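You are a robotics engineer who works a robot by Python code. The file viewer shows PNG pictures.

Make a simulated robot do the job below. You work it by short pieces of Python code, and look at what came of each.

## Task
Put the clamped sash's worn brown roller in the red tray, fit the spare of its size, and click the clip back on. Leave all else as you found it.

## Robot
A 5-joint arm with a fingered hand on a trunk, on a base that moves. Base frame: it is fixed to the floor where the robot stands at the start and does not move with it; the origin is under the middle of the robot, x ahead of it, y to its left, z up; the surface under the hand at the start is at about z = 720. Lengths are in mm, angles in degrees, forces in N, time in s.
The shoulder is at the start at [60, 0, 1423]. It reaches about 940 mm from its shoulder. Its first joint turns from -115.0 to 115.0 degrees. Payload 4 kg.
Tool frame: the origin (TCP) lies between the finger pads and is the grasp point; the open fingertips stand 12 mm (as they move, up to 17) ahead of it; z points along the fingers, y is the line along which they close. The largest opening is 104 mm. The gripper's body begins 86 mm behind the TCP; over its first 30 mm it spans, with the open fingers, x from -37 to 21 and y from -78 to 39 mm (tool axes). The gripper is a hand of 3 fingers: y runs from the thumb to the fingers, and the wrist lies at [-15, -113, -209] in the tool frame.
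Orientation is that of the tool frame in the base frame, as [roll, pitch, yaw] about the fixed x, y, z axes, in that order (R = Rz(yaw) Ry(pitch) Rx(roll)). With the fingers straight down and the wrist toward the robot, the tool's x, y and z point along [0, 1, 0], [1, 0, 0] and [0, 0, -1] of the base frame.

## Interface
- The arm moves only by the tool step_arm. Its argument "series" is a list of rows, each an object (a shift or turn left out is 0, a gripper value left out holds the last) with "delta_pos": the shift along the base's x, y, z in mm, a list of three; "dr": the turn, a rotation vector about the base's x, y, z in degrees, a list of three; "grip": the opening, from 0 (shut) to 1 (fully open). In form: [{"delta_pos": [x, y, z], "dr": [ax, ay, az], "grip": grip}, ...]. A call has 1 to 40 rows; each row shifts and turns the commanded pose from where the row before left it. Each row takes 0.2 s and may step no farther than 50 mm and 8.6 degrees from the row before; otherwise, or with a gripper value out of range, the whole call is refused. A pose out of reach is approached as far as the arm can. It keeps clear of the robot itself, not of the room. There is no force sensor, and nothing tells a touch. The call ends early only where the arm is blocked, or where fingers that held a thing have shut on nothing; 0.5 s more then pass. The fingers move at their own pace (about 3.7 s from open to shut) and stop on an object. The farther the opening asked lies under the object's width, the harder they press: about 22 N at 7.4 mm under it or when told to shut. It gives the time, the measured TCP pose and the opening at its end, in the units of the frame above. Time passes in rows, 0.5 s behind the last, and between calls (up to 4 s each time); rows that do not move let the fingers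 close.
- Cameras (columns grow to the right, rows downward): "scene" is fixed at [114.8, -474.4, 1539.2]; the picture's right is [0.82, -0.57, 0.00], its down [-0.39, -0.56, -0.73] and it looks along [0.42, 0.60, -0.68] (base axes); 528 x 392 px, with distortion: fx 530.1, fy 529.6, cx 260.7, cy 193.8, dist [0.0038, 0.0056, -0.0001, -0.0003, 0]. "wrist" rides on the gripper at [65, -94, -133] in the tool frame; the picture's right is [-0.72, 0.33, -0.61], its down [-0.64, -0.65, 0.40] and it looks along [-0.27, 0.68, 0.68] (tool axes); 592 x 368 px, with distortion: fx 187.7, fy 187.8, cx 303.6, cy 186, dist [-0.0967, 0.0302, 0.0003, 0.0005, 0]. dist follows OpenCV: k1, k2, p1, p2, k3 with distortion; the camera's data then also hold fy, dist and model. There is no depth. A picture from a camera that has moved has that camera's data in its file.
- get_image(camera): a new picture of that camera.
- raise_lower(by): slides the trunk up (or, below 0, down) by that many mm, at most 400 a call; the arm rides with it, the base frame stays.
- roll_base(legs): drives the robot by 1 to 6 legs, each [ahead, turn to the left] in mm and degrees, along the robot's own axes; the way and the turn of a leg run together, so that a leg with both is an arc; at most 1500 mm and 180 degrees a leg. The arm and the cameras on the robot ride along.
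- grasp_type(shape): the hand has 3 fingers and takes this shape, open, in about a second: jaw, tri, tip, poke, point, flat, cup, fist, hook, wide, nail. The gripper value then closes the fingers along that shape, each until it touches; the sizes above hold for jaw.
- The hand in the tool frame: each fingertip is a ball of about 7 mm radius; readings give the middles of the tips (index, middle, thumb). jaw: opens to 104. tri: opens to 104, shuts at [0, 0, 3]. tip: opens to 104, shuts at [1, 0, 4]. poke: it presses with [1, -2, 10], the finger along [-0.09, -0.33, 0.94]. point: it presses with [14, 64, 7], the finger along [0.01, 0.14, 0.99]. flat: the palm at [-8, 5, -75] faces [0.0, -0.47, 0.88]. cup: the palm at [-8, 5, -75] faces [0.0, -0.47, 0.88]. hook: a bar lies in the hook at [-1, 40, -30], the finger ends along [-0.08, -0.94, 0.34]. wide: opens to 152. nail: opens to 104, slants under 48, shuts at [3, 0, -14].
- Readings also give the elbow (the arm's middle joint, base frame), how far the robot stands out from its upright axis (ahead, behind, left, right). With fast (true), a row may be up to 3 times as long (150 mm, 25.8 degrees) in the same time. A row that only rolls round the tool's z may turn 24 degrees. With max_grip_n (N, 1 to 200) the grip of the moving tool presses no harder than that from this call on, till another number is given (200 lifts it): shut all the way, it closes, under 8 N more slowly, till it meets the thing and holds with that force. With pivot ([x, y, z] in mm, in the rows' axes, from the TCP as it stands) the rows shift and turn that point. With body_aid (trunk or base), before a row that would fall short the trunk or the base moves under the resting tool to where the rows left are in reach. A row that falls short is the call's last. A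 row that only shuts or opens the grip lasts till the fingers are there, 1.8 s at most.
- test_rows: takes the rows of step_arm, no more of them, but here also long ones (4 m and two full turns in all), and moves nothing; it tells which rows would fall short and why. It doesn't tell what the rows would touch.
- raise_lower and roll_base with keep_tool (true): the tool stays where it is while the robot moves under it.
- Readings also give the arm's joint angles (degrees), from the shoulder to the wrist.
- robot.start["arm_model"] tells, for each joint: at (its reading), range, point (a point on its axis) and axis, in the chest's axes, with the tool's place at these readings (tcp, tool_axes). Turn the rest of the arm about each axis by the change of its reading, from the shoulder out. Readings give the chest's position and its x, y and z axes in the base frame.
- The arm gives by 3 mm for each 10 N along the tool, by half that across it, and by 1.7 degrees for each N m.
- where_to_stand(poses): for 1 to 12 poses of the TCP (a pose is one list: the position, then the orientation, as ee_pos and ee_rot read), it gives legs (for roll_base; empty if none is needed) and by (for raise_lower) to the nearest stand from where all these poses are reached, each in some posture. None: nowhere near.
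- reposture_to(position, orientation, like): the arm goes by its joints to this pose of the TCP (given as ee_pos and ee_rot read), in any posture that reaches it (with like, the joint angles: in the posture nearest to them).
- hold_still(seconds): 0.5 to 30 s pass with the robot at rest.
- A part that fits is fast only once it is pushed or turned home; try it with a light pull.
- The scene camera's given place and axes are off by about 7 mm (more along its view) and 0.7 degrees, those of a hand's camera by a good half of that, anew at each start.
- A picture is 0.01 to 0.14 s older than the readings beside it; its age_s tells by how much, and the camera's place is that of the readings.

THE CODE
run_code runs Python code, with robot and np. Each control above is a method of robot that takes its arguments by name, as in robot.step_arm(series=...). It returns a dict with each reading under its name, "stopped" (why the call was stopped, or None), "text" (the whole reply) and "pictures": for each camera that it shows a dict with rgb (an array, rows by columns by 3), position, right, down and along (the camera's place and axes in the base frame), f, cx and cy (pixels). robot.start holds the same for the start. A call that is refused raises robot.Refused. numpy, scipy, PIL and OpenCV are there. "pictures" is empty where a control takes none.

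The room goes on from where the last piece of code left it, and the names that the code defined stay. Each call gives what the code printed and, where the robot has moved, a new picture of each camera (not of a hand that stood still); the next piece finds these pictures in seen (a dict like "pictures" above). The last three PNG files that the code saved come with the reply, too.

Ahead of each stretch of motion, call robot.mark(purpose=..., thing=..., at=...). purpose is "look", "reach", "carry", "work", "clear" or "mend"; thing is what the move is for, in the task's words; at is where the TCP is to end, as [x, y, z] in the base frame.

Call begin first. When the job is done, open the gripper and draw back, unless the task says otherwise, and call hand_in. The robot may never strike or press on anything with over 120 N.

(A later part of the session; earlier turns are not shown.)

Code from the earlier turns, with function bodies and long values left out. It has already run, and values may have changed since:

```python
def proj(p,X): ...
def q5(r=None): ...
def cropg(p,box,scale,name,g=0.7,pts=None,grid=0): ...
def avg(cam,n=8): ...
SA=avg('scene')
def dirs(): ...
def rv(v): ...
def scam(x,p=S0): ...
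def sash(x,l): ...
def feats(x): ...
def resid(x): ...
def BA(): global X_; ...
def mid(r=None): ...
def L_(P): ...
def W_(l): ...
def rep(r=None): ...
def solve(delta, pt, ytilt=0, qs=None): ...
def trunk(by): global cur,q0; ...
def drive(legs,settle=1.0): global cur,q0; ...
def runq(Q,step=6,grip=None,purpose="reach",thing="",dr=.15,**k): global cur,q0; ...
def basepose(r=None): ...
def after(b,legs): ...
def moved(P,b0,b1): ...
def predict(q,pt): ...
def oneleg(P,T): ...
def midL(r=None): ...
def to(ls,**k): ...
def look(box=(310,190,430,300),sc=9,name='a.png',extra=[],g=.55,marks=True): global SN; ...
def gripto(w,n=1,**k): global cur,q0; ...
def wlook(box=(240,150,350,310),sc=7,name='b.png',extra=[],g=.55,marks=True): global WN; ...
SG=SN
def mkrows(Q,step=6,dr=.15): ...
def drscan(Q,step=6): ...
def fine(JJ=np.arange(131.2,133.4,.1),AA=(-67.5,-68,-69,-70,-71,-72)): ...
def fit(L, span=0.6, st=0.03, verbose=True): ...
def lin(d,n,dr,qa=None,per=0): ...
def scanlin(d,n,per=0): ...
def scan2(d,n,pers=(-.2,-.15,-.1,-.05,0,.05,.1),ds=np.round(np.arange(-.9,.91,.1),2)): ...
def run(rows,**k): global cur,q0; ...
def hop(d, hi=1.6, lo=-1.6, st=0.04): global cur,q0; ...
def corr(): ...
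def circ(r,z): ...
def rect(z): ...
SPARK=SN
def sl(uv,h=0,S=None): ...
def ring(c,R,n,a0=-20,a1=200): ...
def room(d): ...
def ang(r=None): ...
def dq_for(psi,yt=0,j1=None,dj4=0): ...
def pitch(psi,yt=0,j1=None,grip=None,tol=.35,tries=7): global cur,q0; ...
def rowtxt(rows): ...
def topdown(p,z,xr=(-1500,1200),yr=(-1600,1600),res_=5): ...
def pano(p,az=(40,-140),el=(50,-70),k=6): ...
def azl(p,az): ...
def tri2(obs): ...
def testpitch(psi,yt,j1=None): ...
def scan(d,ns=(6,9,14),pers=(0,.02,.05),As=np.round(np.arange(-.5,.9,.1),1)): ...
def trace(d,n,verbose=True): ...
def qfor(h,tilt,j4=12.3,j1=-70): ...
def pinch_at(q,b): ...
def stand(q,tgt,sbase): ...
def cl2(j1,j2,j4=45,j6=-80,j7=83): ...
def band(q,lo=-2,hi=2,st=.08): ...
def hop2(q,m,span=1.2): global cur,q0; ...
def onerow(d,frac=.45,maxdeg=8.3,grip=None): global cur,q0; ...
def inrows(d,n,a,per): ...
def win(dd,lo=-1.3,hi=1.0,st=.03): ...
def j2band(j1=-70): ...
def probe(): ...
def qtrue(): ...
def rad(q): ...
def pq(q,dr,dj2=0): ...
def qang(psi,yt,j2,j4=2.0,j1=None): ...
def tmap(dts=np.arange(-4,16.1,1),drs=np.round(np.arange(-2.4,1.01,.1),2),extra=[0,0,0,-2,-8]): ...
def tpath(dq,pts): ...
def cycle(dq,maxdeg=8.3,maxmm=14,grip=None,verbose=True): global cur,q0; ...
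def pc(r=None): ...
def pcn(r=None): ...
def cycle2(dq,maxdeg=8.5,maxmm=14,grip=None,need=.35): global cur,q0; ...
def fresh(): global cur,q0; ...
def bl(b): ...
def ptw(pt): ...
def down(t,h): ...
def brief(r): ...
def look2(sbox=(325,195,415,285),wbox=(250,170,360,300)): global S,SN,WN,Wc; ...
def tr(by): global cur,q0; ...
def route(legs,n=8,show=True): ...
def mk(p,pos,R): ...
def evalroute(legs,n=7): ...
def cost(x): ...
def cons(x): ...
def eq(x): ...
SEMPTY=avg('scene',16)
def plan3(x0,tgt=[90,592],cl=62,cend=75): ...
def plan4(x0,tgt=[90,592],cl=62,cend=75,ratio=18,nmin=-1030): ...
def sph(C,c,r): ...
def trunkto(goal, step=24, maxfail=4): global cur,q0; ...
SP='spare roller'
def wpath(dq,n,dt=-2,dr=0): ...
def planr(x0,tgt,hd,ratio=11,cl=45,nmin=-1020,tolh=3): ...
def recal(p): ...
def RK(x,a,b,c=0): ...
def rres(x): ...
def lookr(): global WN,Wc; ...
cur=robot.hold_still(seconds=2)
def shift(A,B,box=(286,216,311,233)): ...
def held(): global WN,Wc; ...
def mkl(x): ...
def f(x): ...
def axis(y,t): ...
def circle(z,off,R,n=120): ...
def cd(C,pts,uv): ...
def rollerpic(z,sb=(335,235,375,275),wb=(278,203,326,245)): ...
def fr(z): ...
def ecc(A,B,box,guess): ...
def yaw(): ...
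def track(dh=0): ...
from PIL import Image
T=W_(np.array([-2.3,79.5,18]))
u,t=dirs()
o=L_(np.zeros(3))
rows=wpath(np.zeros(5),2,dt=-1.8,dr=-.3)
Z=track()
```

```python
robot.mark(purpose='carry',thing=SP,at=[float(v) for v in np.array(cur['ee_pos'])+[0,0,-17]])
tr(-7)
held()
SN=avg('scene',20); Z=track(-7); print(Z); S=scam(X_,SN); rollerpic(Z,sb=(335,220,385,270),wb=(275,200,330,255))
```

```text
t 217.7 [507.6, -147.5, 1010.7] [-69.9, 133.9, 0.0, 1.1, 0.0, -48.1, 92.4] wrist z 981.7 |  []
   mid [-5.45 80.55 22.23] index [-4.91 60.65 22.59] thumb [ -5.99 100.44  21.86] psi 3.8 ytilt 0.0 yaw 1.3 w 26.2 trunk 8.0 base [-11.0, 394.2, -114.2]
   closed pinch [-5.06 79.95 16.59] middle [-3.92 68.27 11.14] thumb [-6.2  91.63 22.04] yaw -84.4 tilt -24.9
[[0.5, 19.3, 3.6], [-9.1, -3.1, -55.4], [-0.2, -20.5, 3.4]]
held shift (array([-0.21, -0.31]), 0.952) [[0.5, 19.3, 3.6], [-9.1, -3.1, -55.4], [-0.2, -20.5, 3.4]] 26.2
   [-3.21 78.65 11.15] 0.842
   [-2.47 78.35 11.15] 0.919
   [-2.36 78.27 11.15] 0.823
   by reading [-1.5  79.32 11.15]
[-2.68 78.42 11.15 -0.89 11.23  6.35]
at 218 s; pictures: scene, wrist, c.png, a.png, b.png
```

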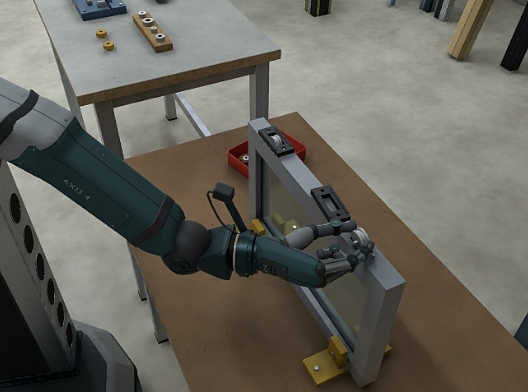

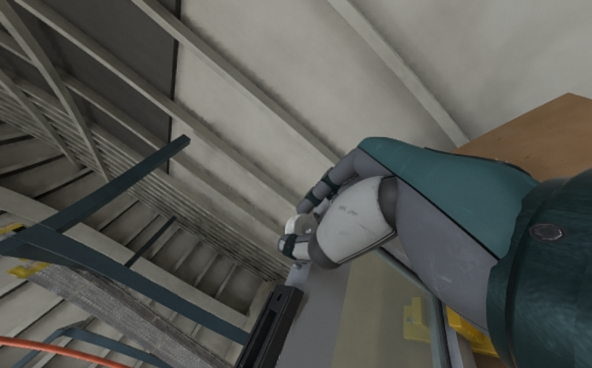

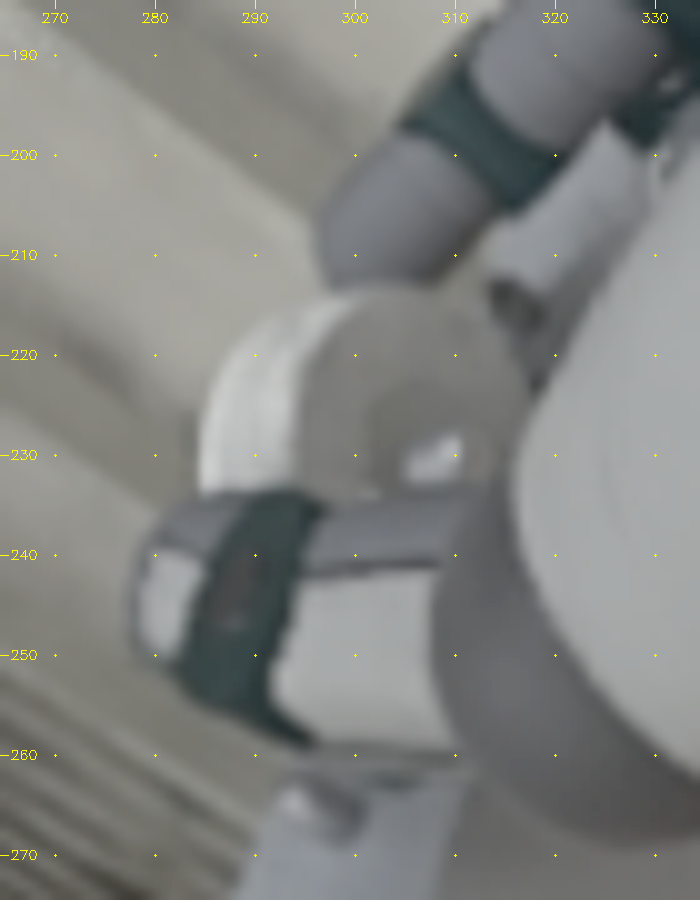

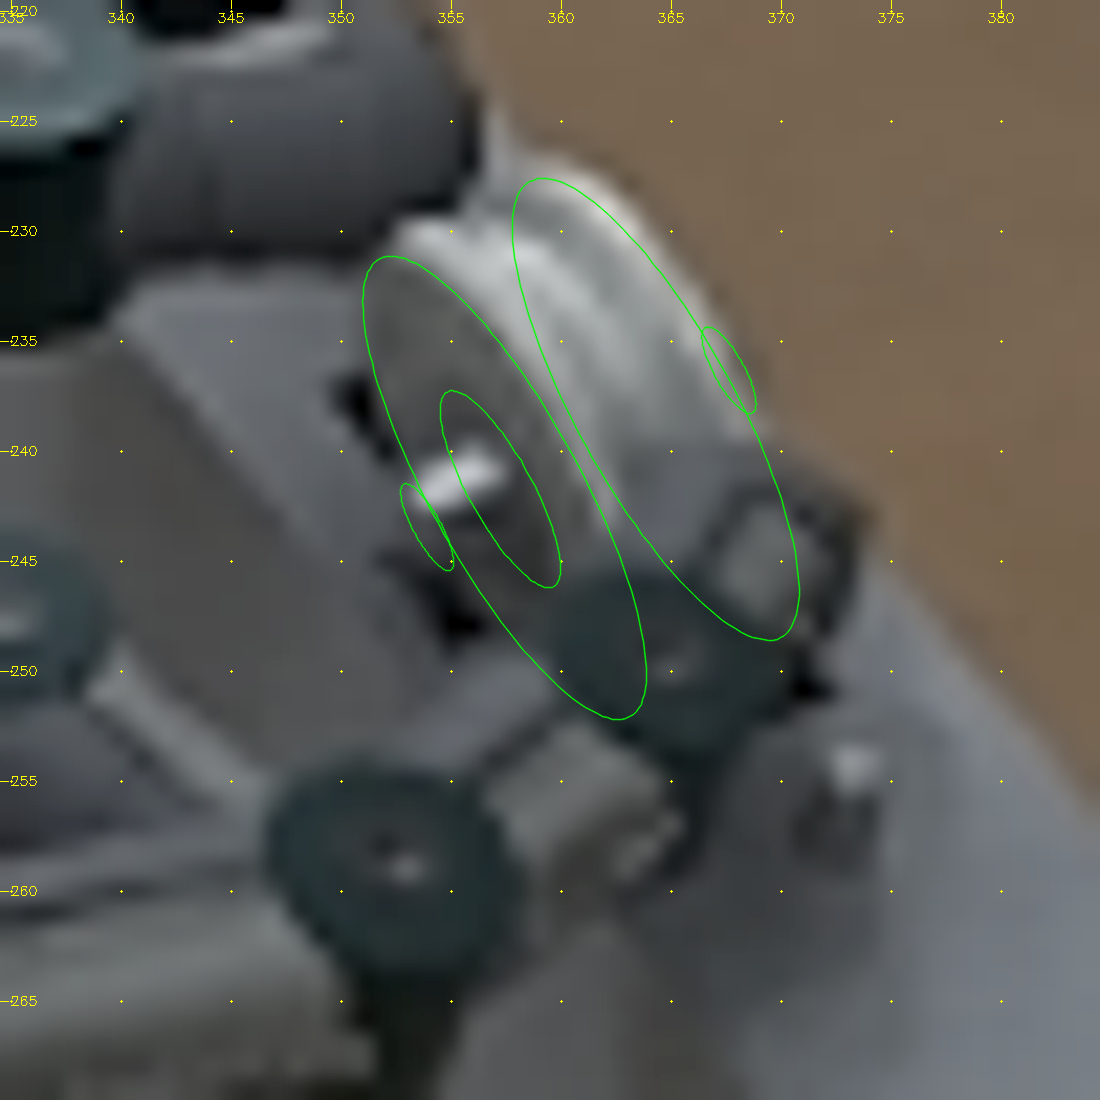

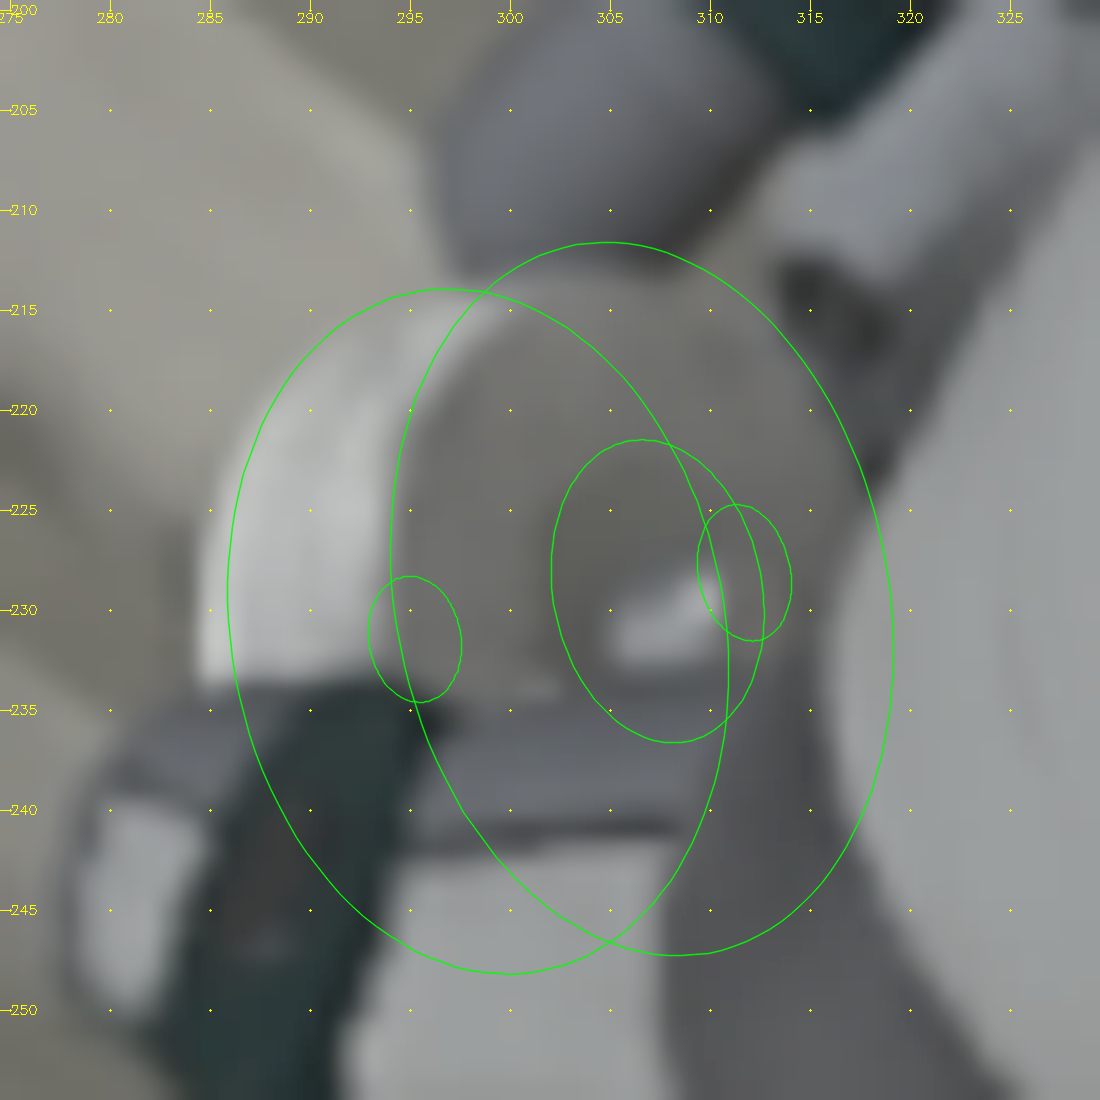

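```python
lg=oneleg(W_(Z[:3]),W_(Z[:3]+[2.8,0.9,0]));print(lg)
drive([lg])
held()
SN=avg('scene',20); Z=track(-7); print(Z); S=scam(X_,SN); rollerpic(Z,sb=(335,220,385,270),wb=(275,200,330,255))
```

```text
[4.61 0.51]
t 218.3 [508.8, -149.8, 1011.0] [-69.8, 133.9, 0.0, 1.2, 0.0, -48.1, 92.4] wrist z 982.2 |  []
   mid [-2.59 79.71 23.63] index [-1.48 69.14 24.43] thumb [-3.69 90.28 22.83] psi 3.8 ytilt 0.0 yaw 1.9 w 6.4 trunk 8.0 base [-16.1, 391.5, -114.1]
held shift (array([-12.06,   9.79]), 0.68) [[1.3, 10.6, 4.4], [-8.0, -3.3, -46.5], [-0.2, -10.6, 2.8]] 6.4
   [ 0.15 69.85 11.15] 0.751
   [ 0.62 88.23 11.15] 0.638
   [ 0.65 88.23 11.15] 0.818
   by reading [ 1.28 79.12 12.15]
[ 0.48 82.1  11.15 -0.29 11.23  6.35]
at 219 s; pictures: scene, wrist, c.png, a.png, b.png
```

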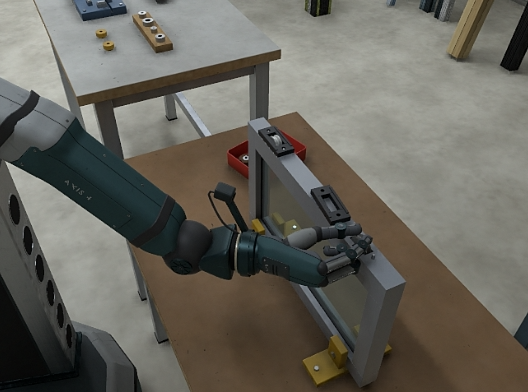

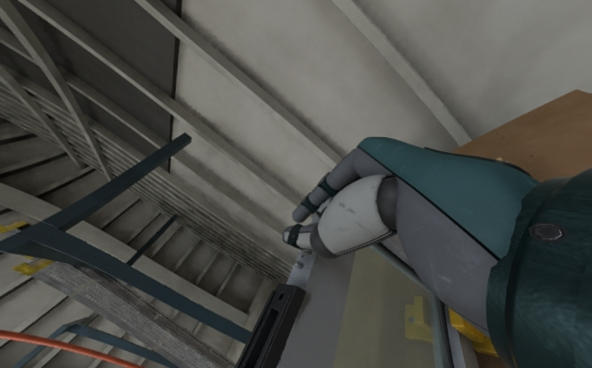

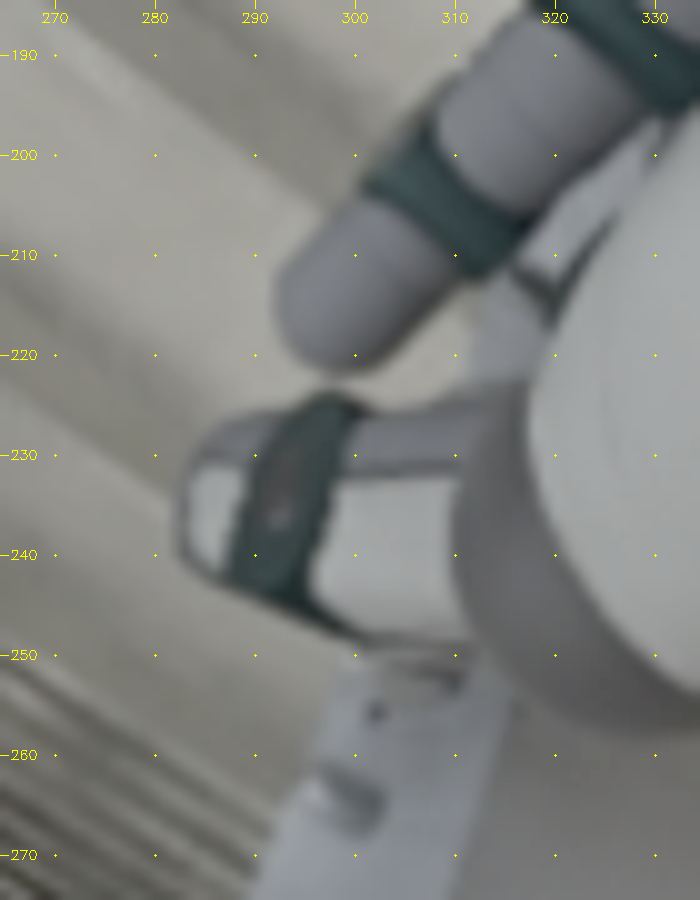

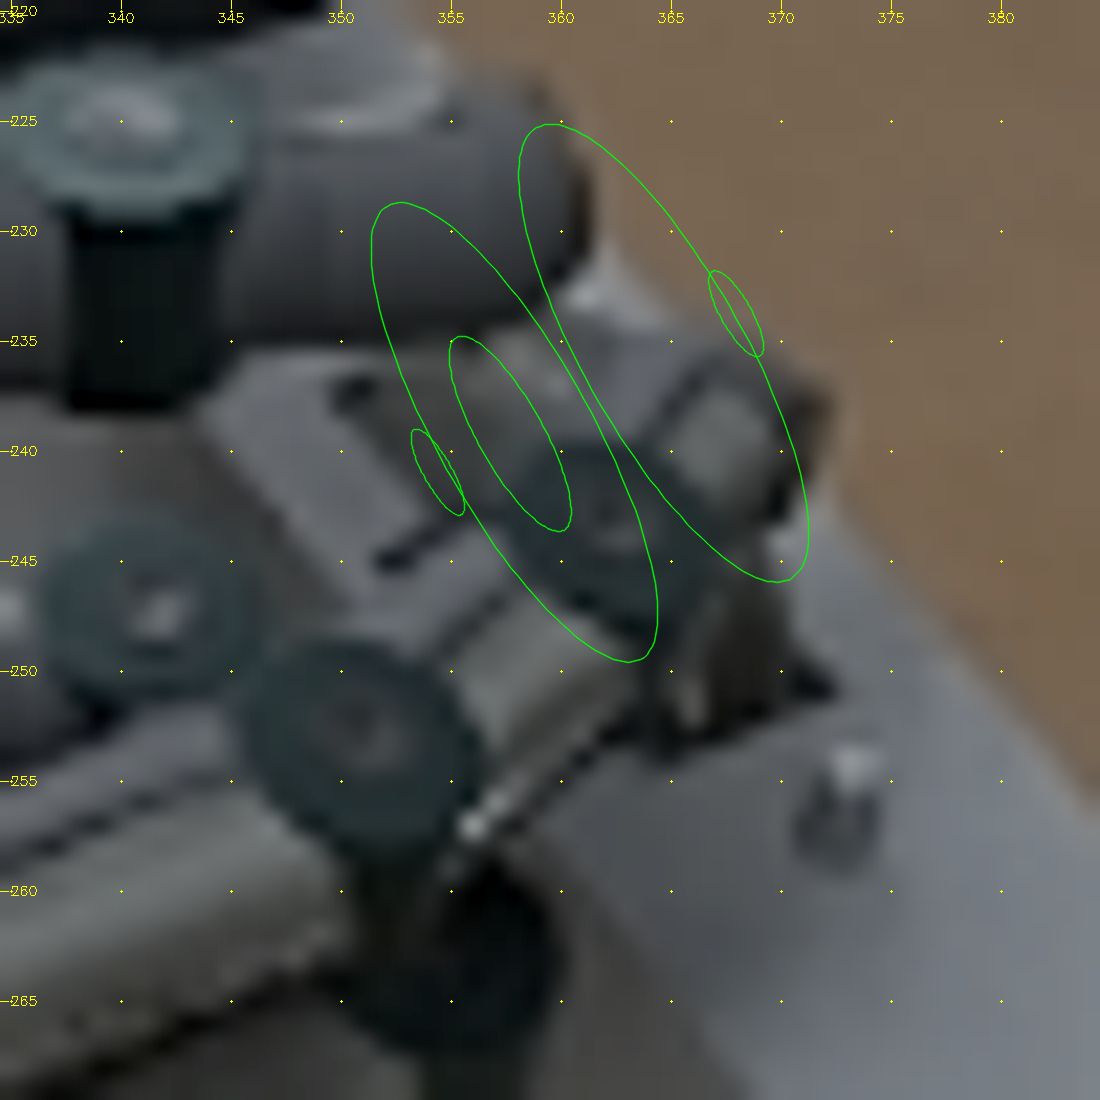

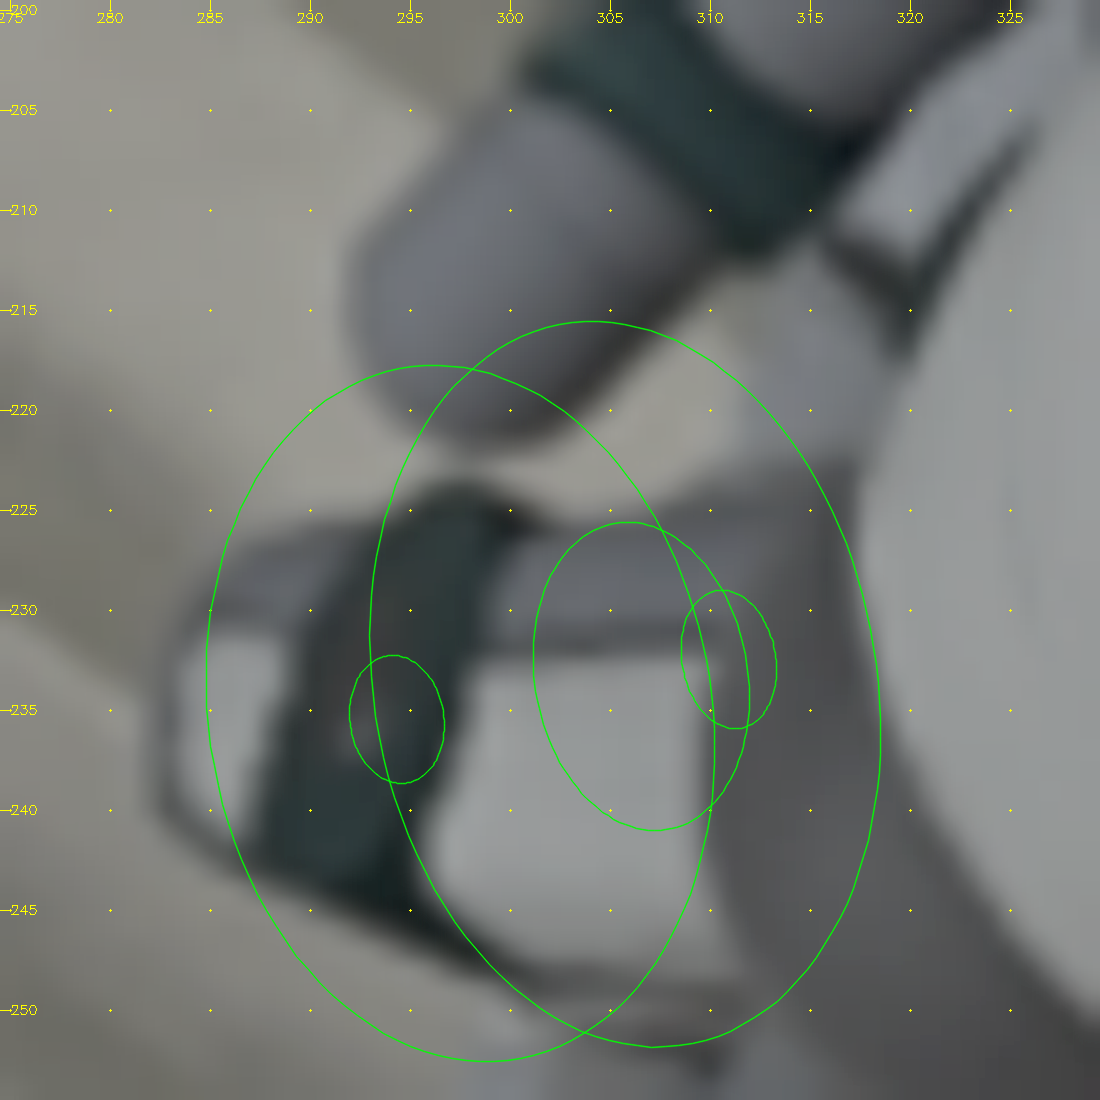

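```python
robot.mark(purpose='clear',thing=SP,at=[float(v) for v in cur['ee_pos']])
gripto(86,max_grip_n=25)
cur=robot.hold_still(seconds=1.0);q0=q5();rep()
look2()
Zs=np.array([0.3,79.5,-3,0,0,6.35])
rollerpic(Zs,sb=(335,220,385,270),wb=(275,200,345,270))
cropg(S,(335,220,385,270),22,'c.png',.7,grid=5)
```

```text
t 220.5 [510.3, -148.2, 1011.7] [-69.9, 133.9, 0.0, 1.2, 0.0, -48.1, 92.4] wrist z 982.7 |  []
   mid [-2.49 80.91 23.04] index [-0.61 30.45 23.5 ] thumb [ -4.37 131.38  22.58] psi 3.8 ytilt 0.0 yaw 1.9 w 86.4 trunk 8.0 base [-16.1, 391.5, -114.1]
[[0.4, 49.3, 3.9], [-8.0, -3.3, -46.5], [-0.5, -51.7, 3.5]]
   mid [-2.5  81.01 23.04] index [-0.62 30.55 23.5 ] thumb [ -4.38 131.48  22.58] psi 3.8 ytilt 0.0 yaw 1.9 w 86.4 trunk 8.0 base [-16.1, 391.5, -114.1]
at 222 s; pictures: scene, wrist, a.png, b.png, c.png
```

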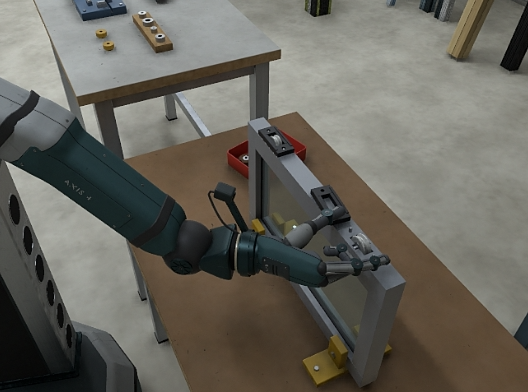

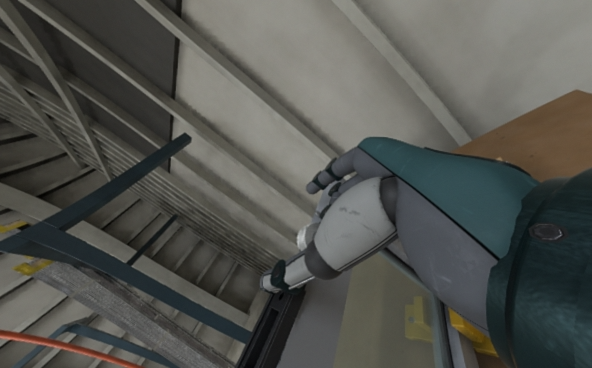

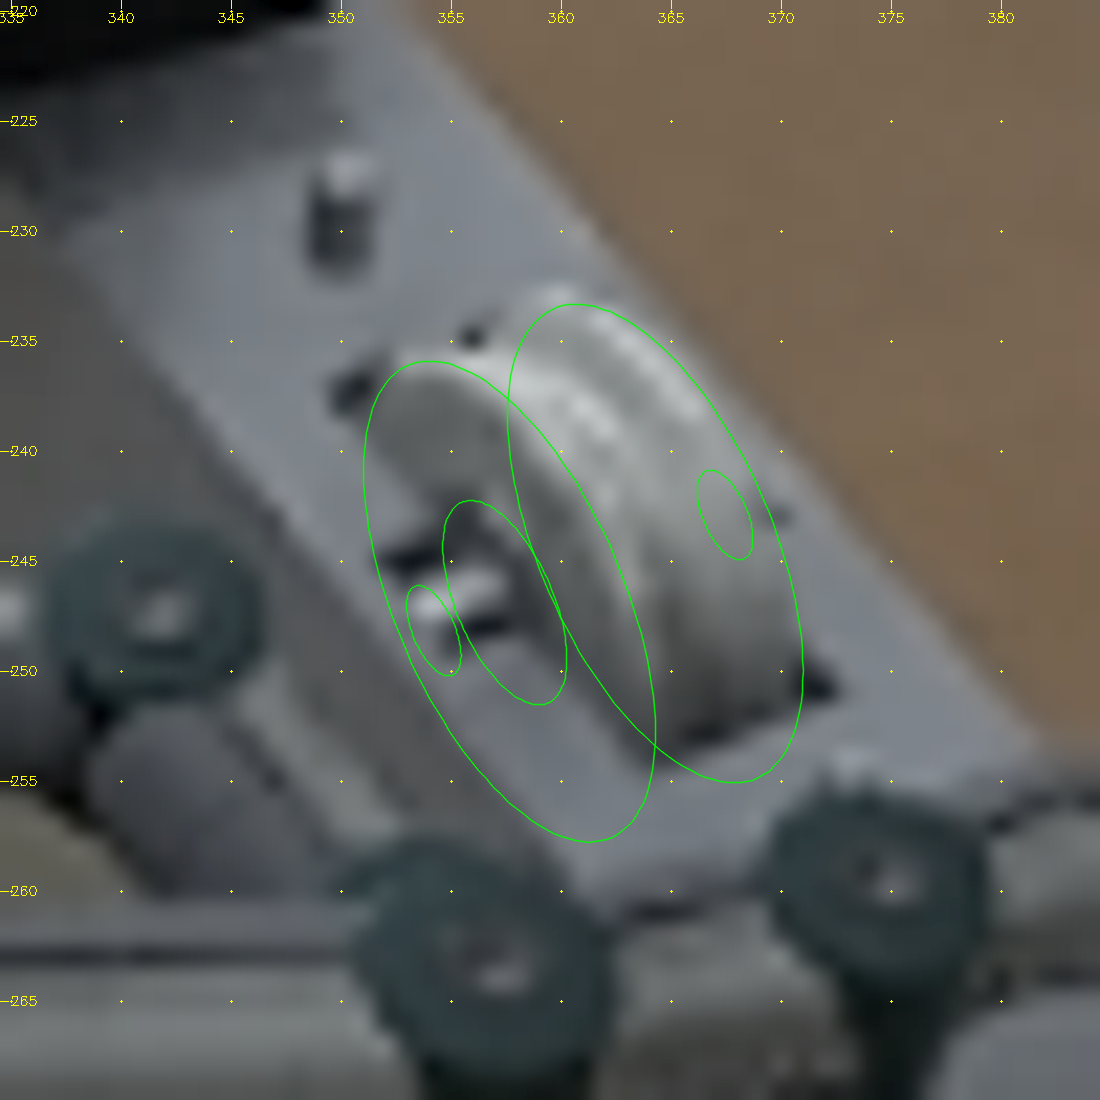

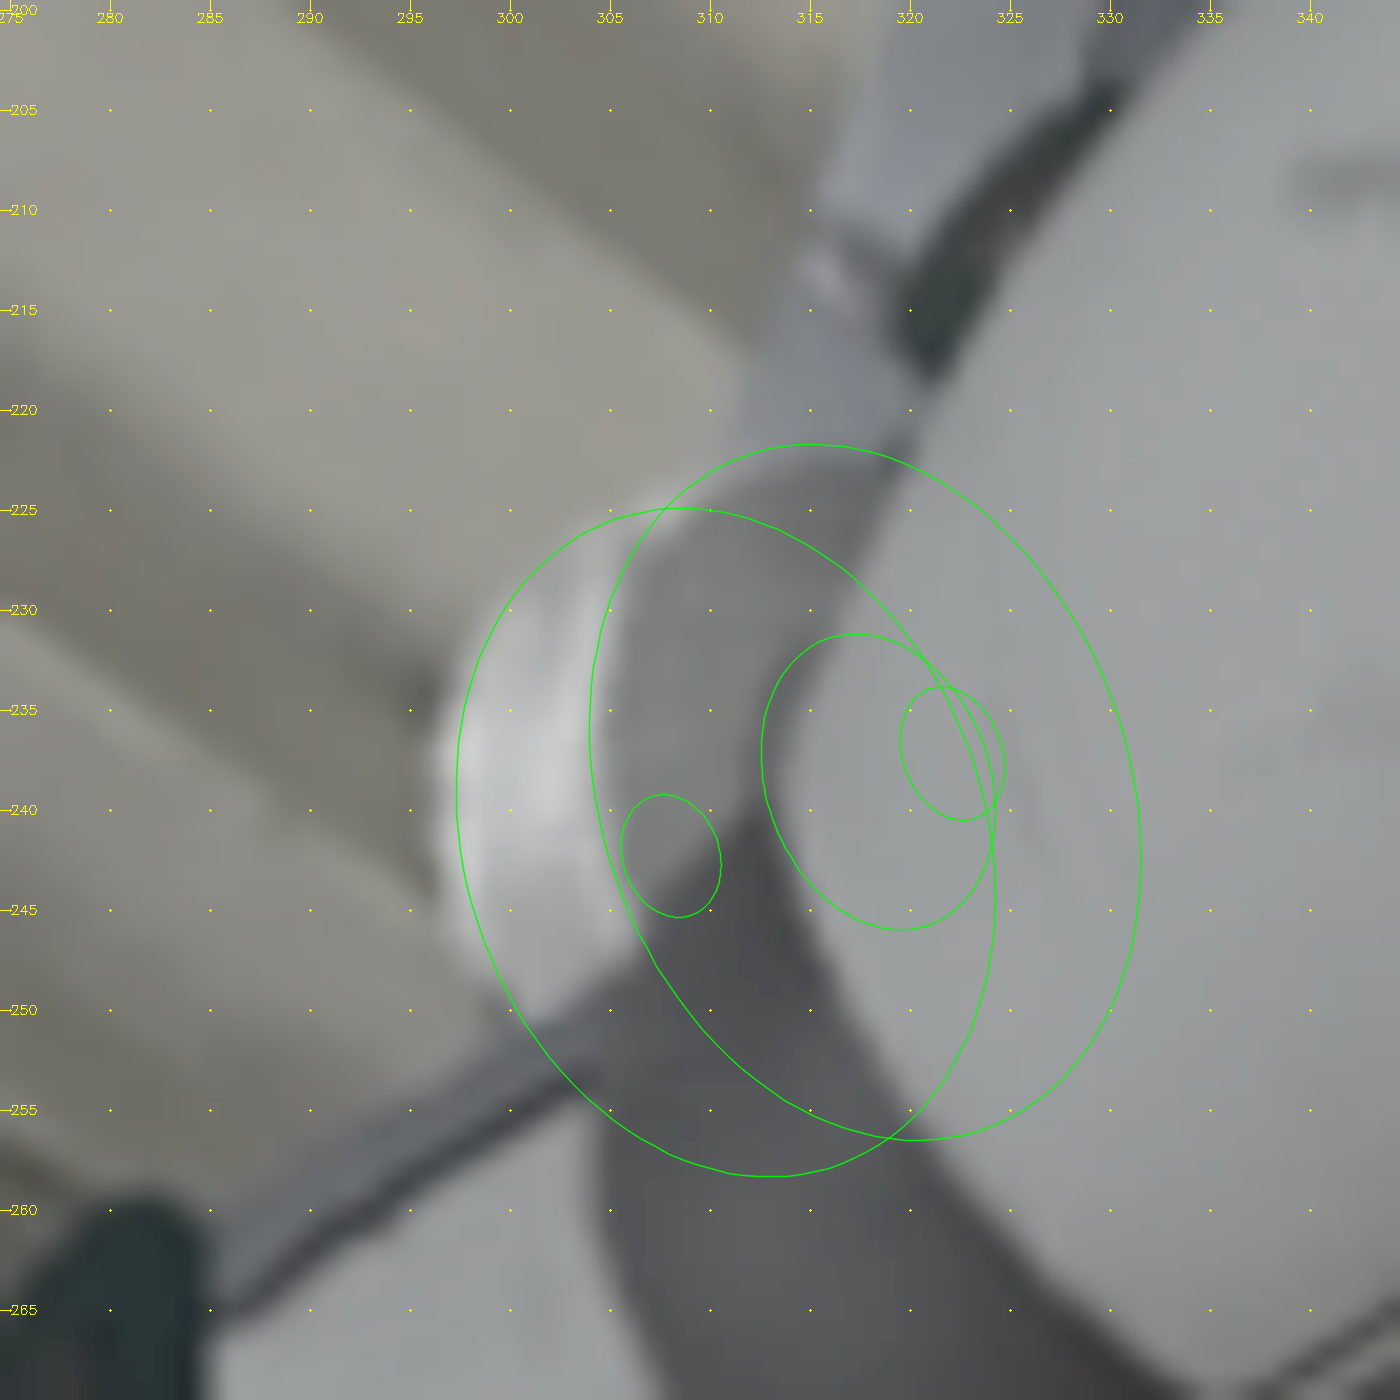

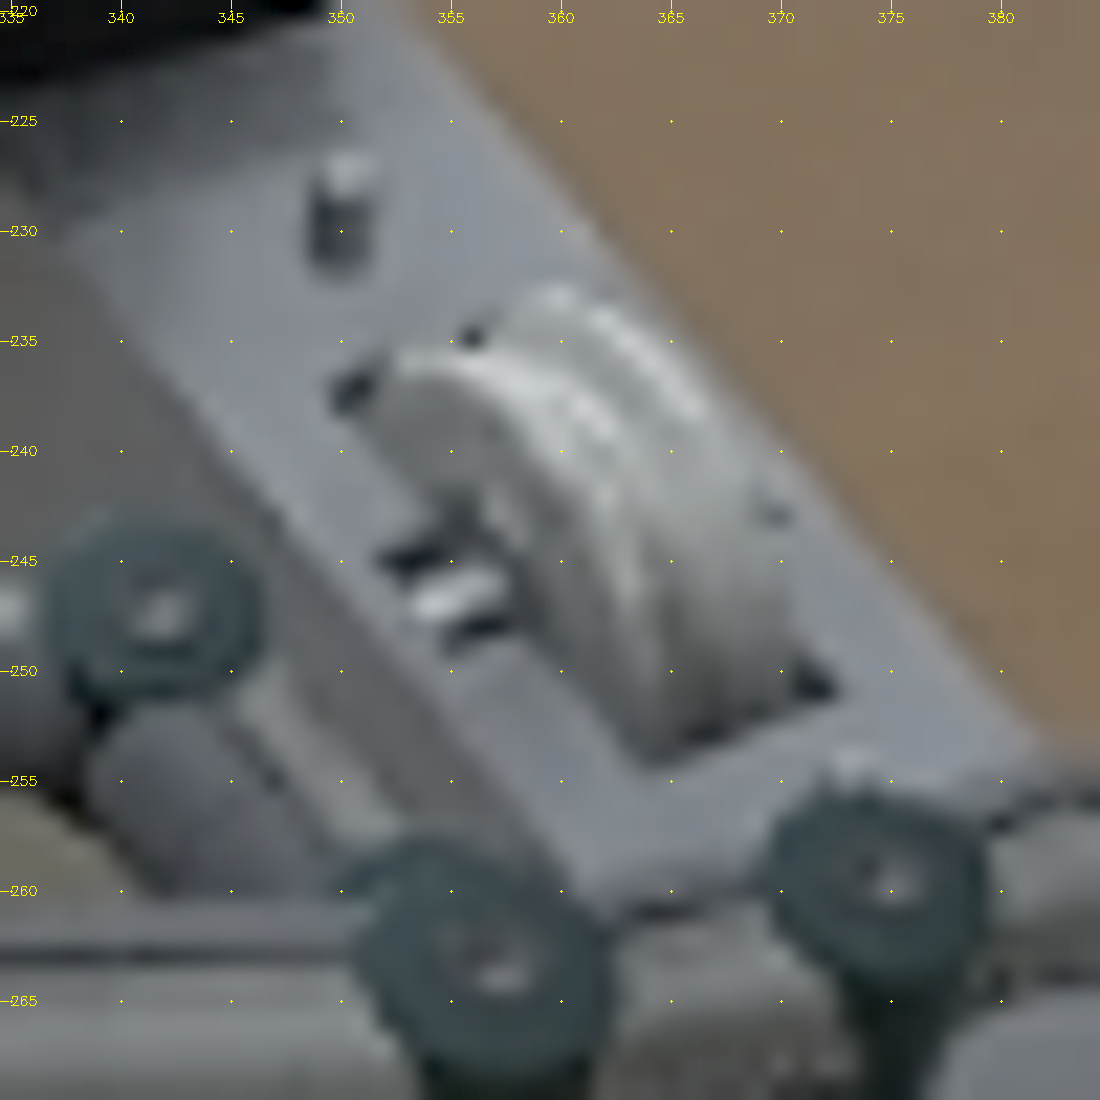

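```python
import cv2
SSEAT=SN
def rect(pic,h,c=(0,79.5),yw=0,half=(28,50),k=10):
    Sx=scam(X_,pic);a=np.arange(-half[0]*k,half[0]*k)/k;b=np.arange(half[1]*k,-half[1]*k,-1)/k
    A,B=np.meshgrid(a,b);cs,sn=np.cos(np.radians(yw)),np.sin(np.radians(yw))
    P=np.stack([c[0]+cs*A-sn*B,c[1]+sn*A+cs*B,np.full_like(A,h)],-1).reshape(-1,3)
    o=W_(np.zeros(3));M=np.array([W_(e)-o for e in np.eye(3)])
    uv=np.array(proj(Sx,o+P@M)).reshape(A.shape+(2,)).astype(np.float32)
    return cv2.remap(pic['rgb'],uv[...,0],uv[...,1],cv2.INTER_CUBIC)
def showr(ims,name='a.png',g=.5,k=10,half=(28,50),over=True):
    out=[]
    for im in ims:
        im=(255*(im/255.)**g).astype(np.uint8).copy();px=lambda n,s:(int((n+half[0])*k),int((half[1]-s)*k))
        if over:
            cv2.rectangle(im,px(-15.6,36.35),px(15.6,-36.35),(0,255,0),1);cv2.rectangle(im,px(-7.2,18.25),px(7.2,-18.25),(0,255,0),1)
            for s in(-27.7,27.7): cv2.circle(im,px(0,s),3*k,(0,255,0),1)
        out.append(im)
    Image.fromarray(np.hstack(out)).save(name)
print(type(SA),type(SEMPTY),type(SPARK),SA.keys())
showr([rect(SA,8.3,(0.25,79.5)),rect(SEMPTY,7.8,(2,165),-5),rect(SN,7.8,(2,165),-5)])
showr([rect(SG,8.3,(0.25,79.5)),rect(SPARK,7.8,(2,165),-5),rect(SEMPTY,7,(0.25,79.5))],'b.png')
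```

```text
<class 'dict'> <class 'dict'> <class 'dict'> dict_keys(['position', 'right', 'down', 'along', 'f', 'cx', 'cy', 'fy', 'dist', 'model', 'age_s', 'rgb'])
at 222 s; pictures: a.png, b.png
```

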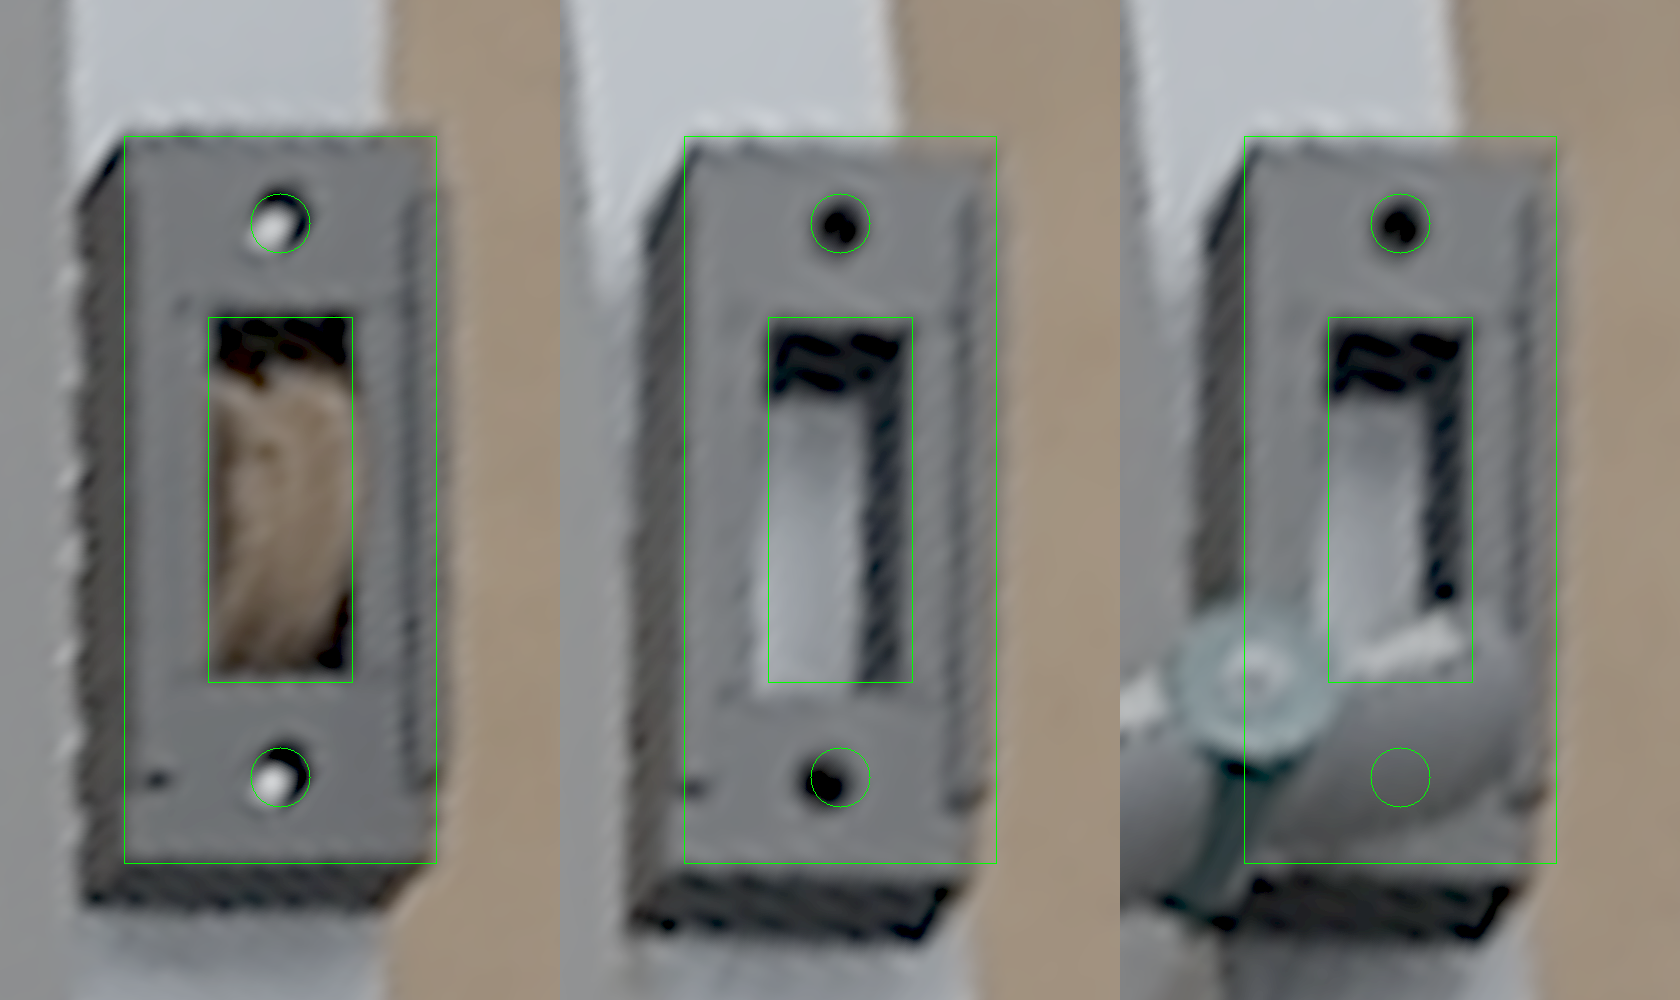

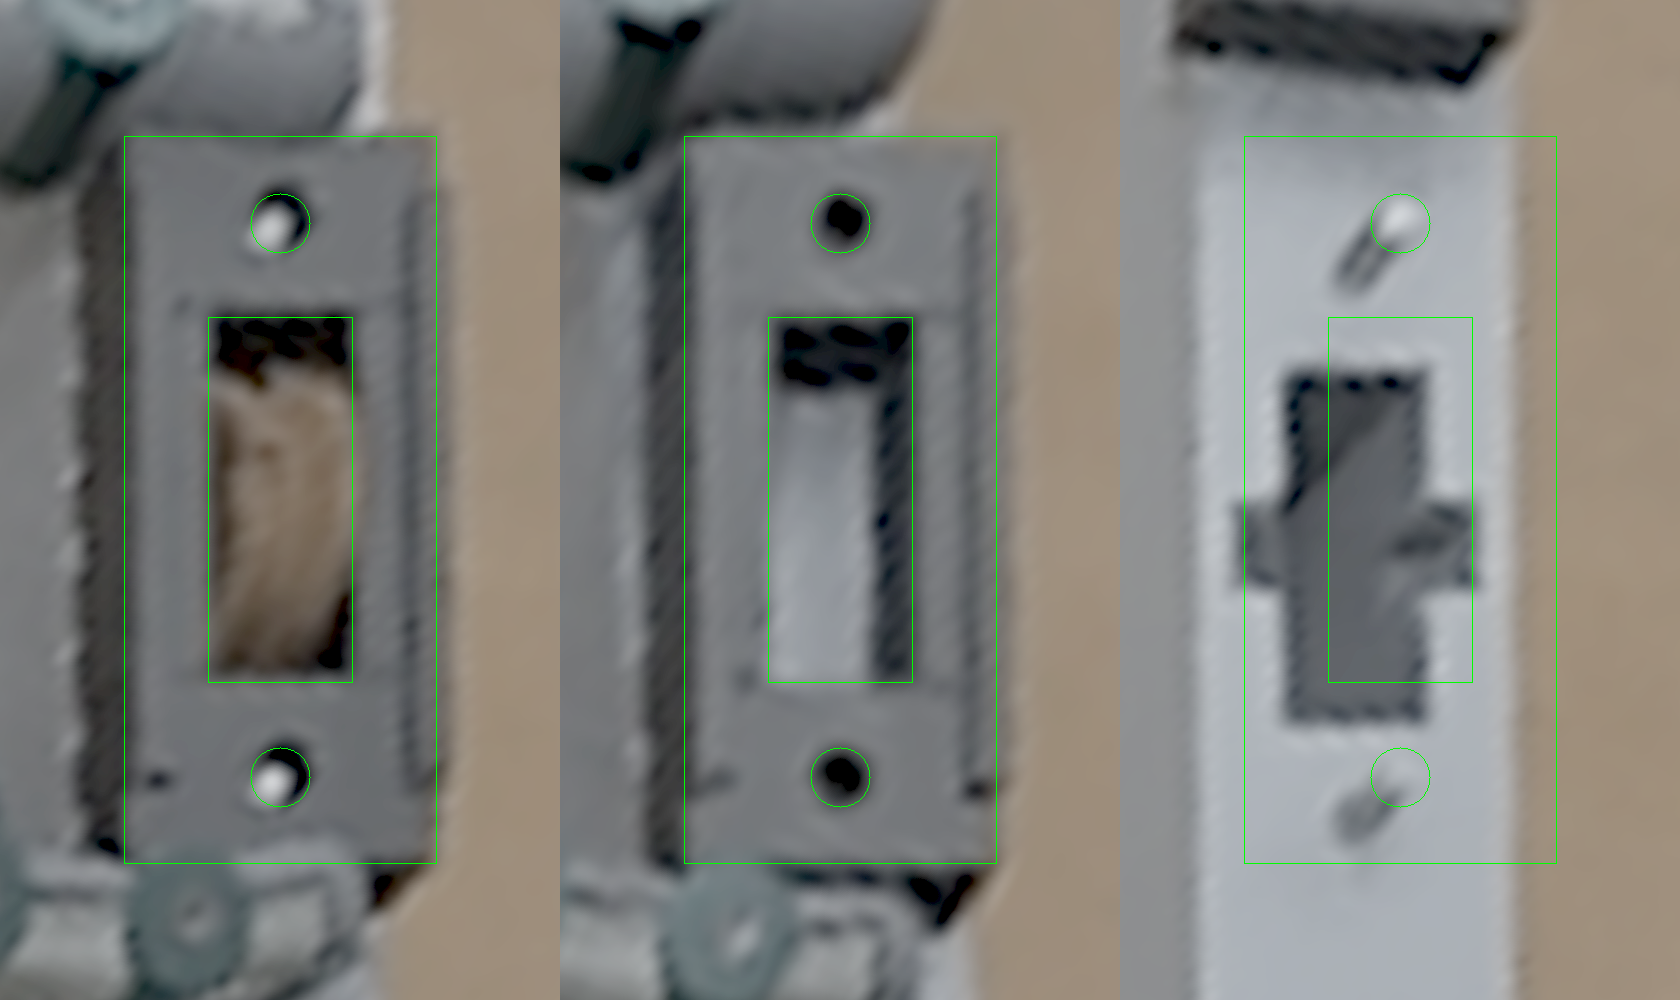

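```python
CP=np.array([1.1,164.5,9])
lg=oneleg(W_(midL()),W_(CP));print(lg,after(basepose(),[lg]),bl(after(basepose(),[lg])))
route([lg],6)
showr([rect(SEMPTY,7.8,(1.1,164.5),-6.55),rect(SN,23,midL()[:2],2.0,half=(28,50))])
showr([rect(SG,7.9,(-10,79.5),0,half=(40,65)),rect(SN,23,midL()[:2]+[-10,0],2.0,half=(40,65))],'b.png',over=False)
```

```text
[-135.26   -4.44] [  43.57  512.85 -118.4 ] [-568.91  661.06 -109.56]
[-603.  554. -106.] roller [-3. 94. 23.] roller -12 rib 1101 legs 395 896
[-597.  575. -107.] roller [ -2. 108.  23.] roller -12 rib 1122 legs 382 914
[-590.  597. -107.] roller [ -2. 122.  23.] roller -12 rib 1143 legs 370 931
[-583.  618. -108.] roller [ -1. 136.  23.] roller -12 rib 1164 legs 359 949
[-576.  640. -109.] roller [ -0. 150.  23.] roller -12 rib 1185 legs 348 967
[-569.  661. -110.] roller [  1. 164.  23.] roller -12 rib 1206 legs 338 984
at 222 s; pictures: a.png, b.png
```

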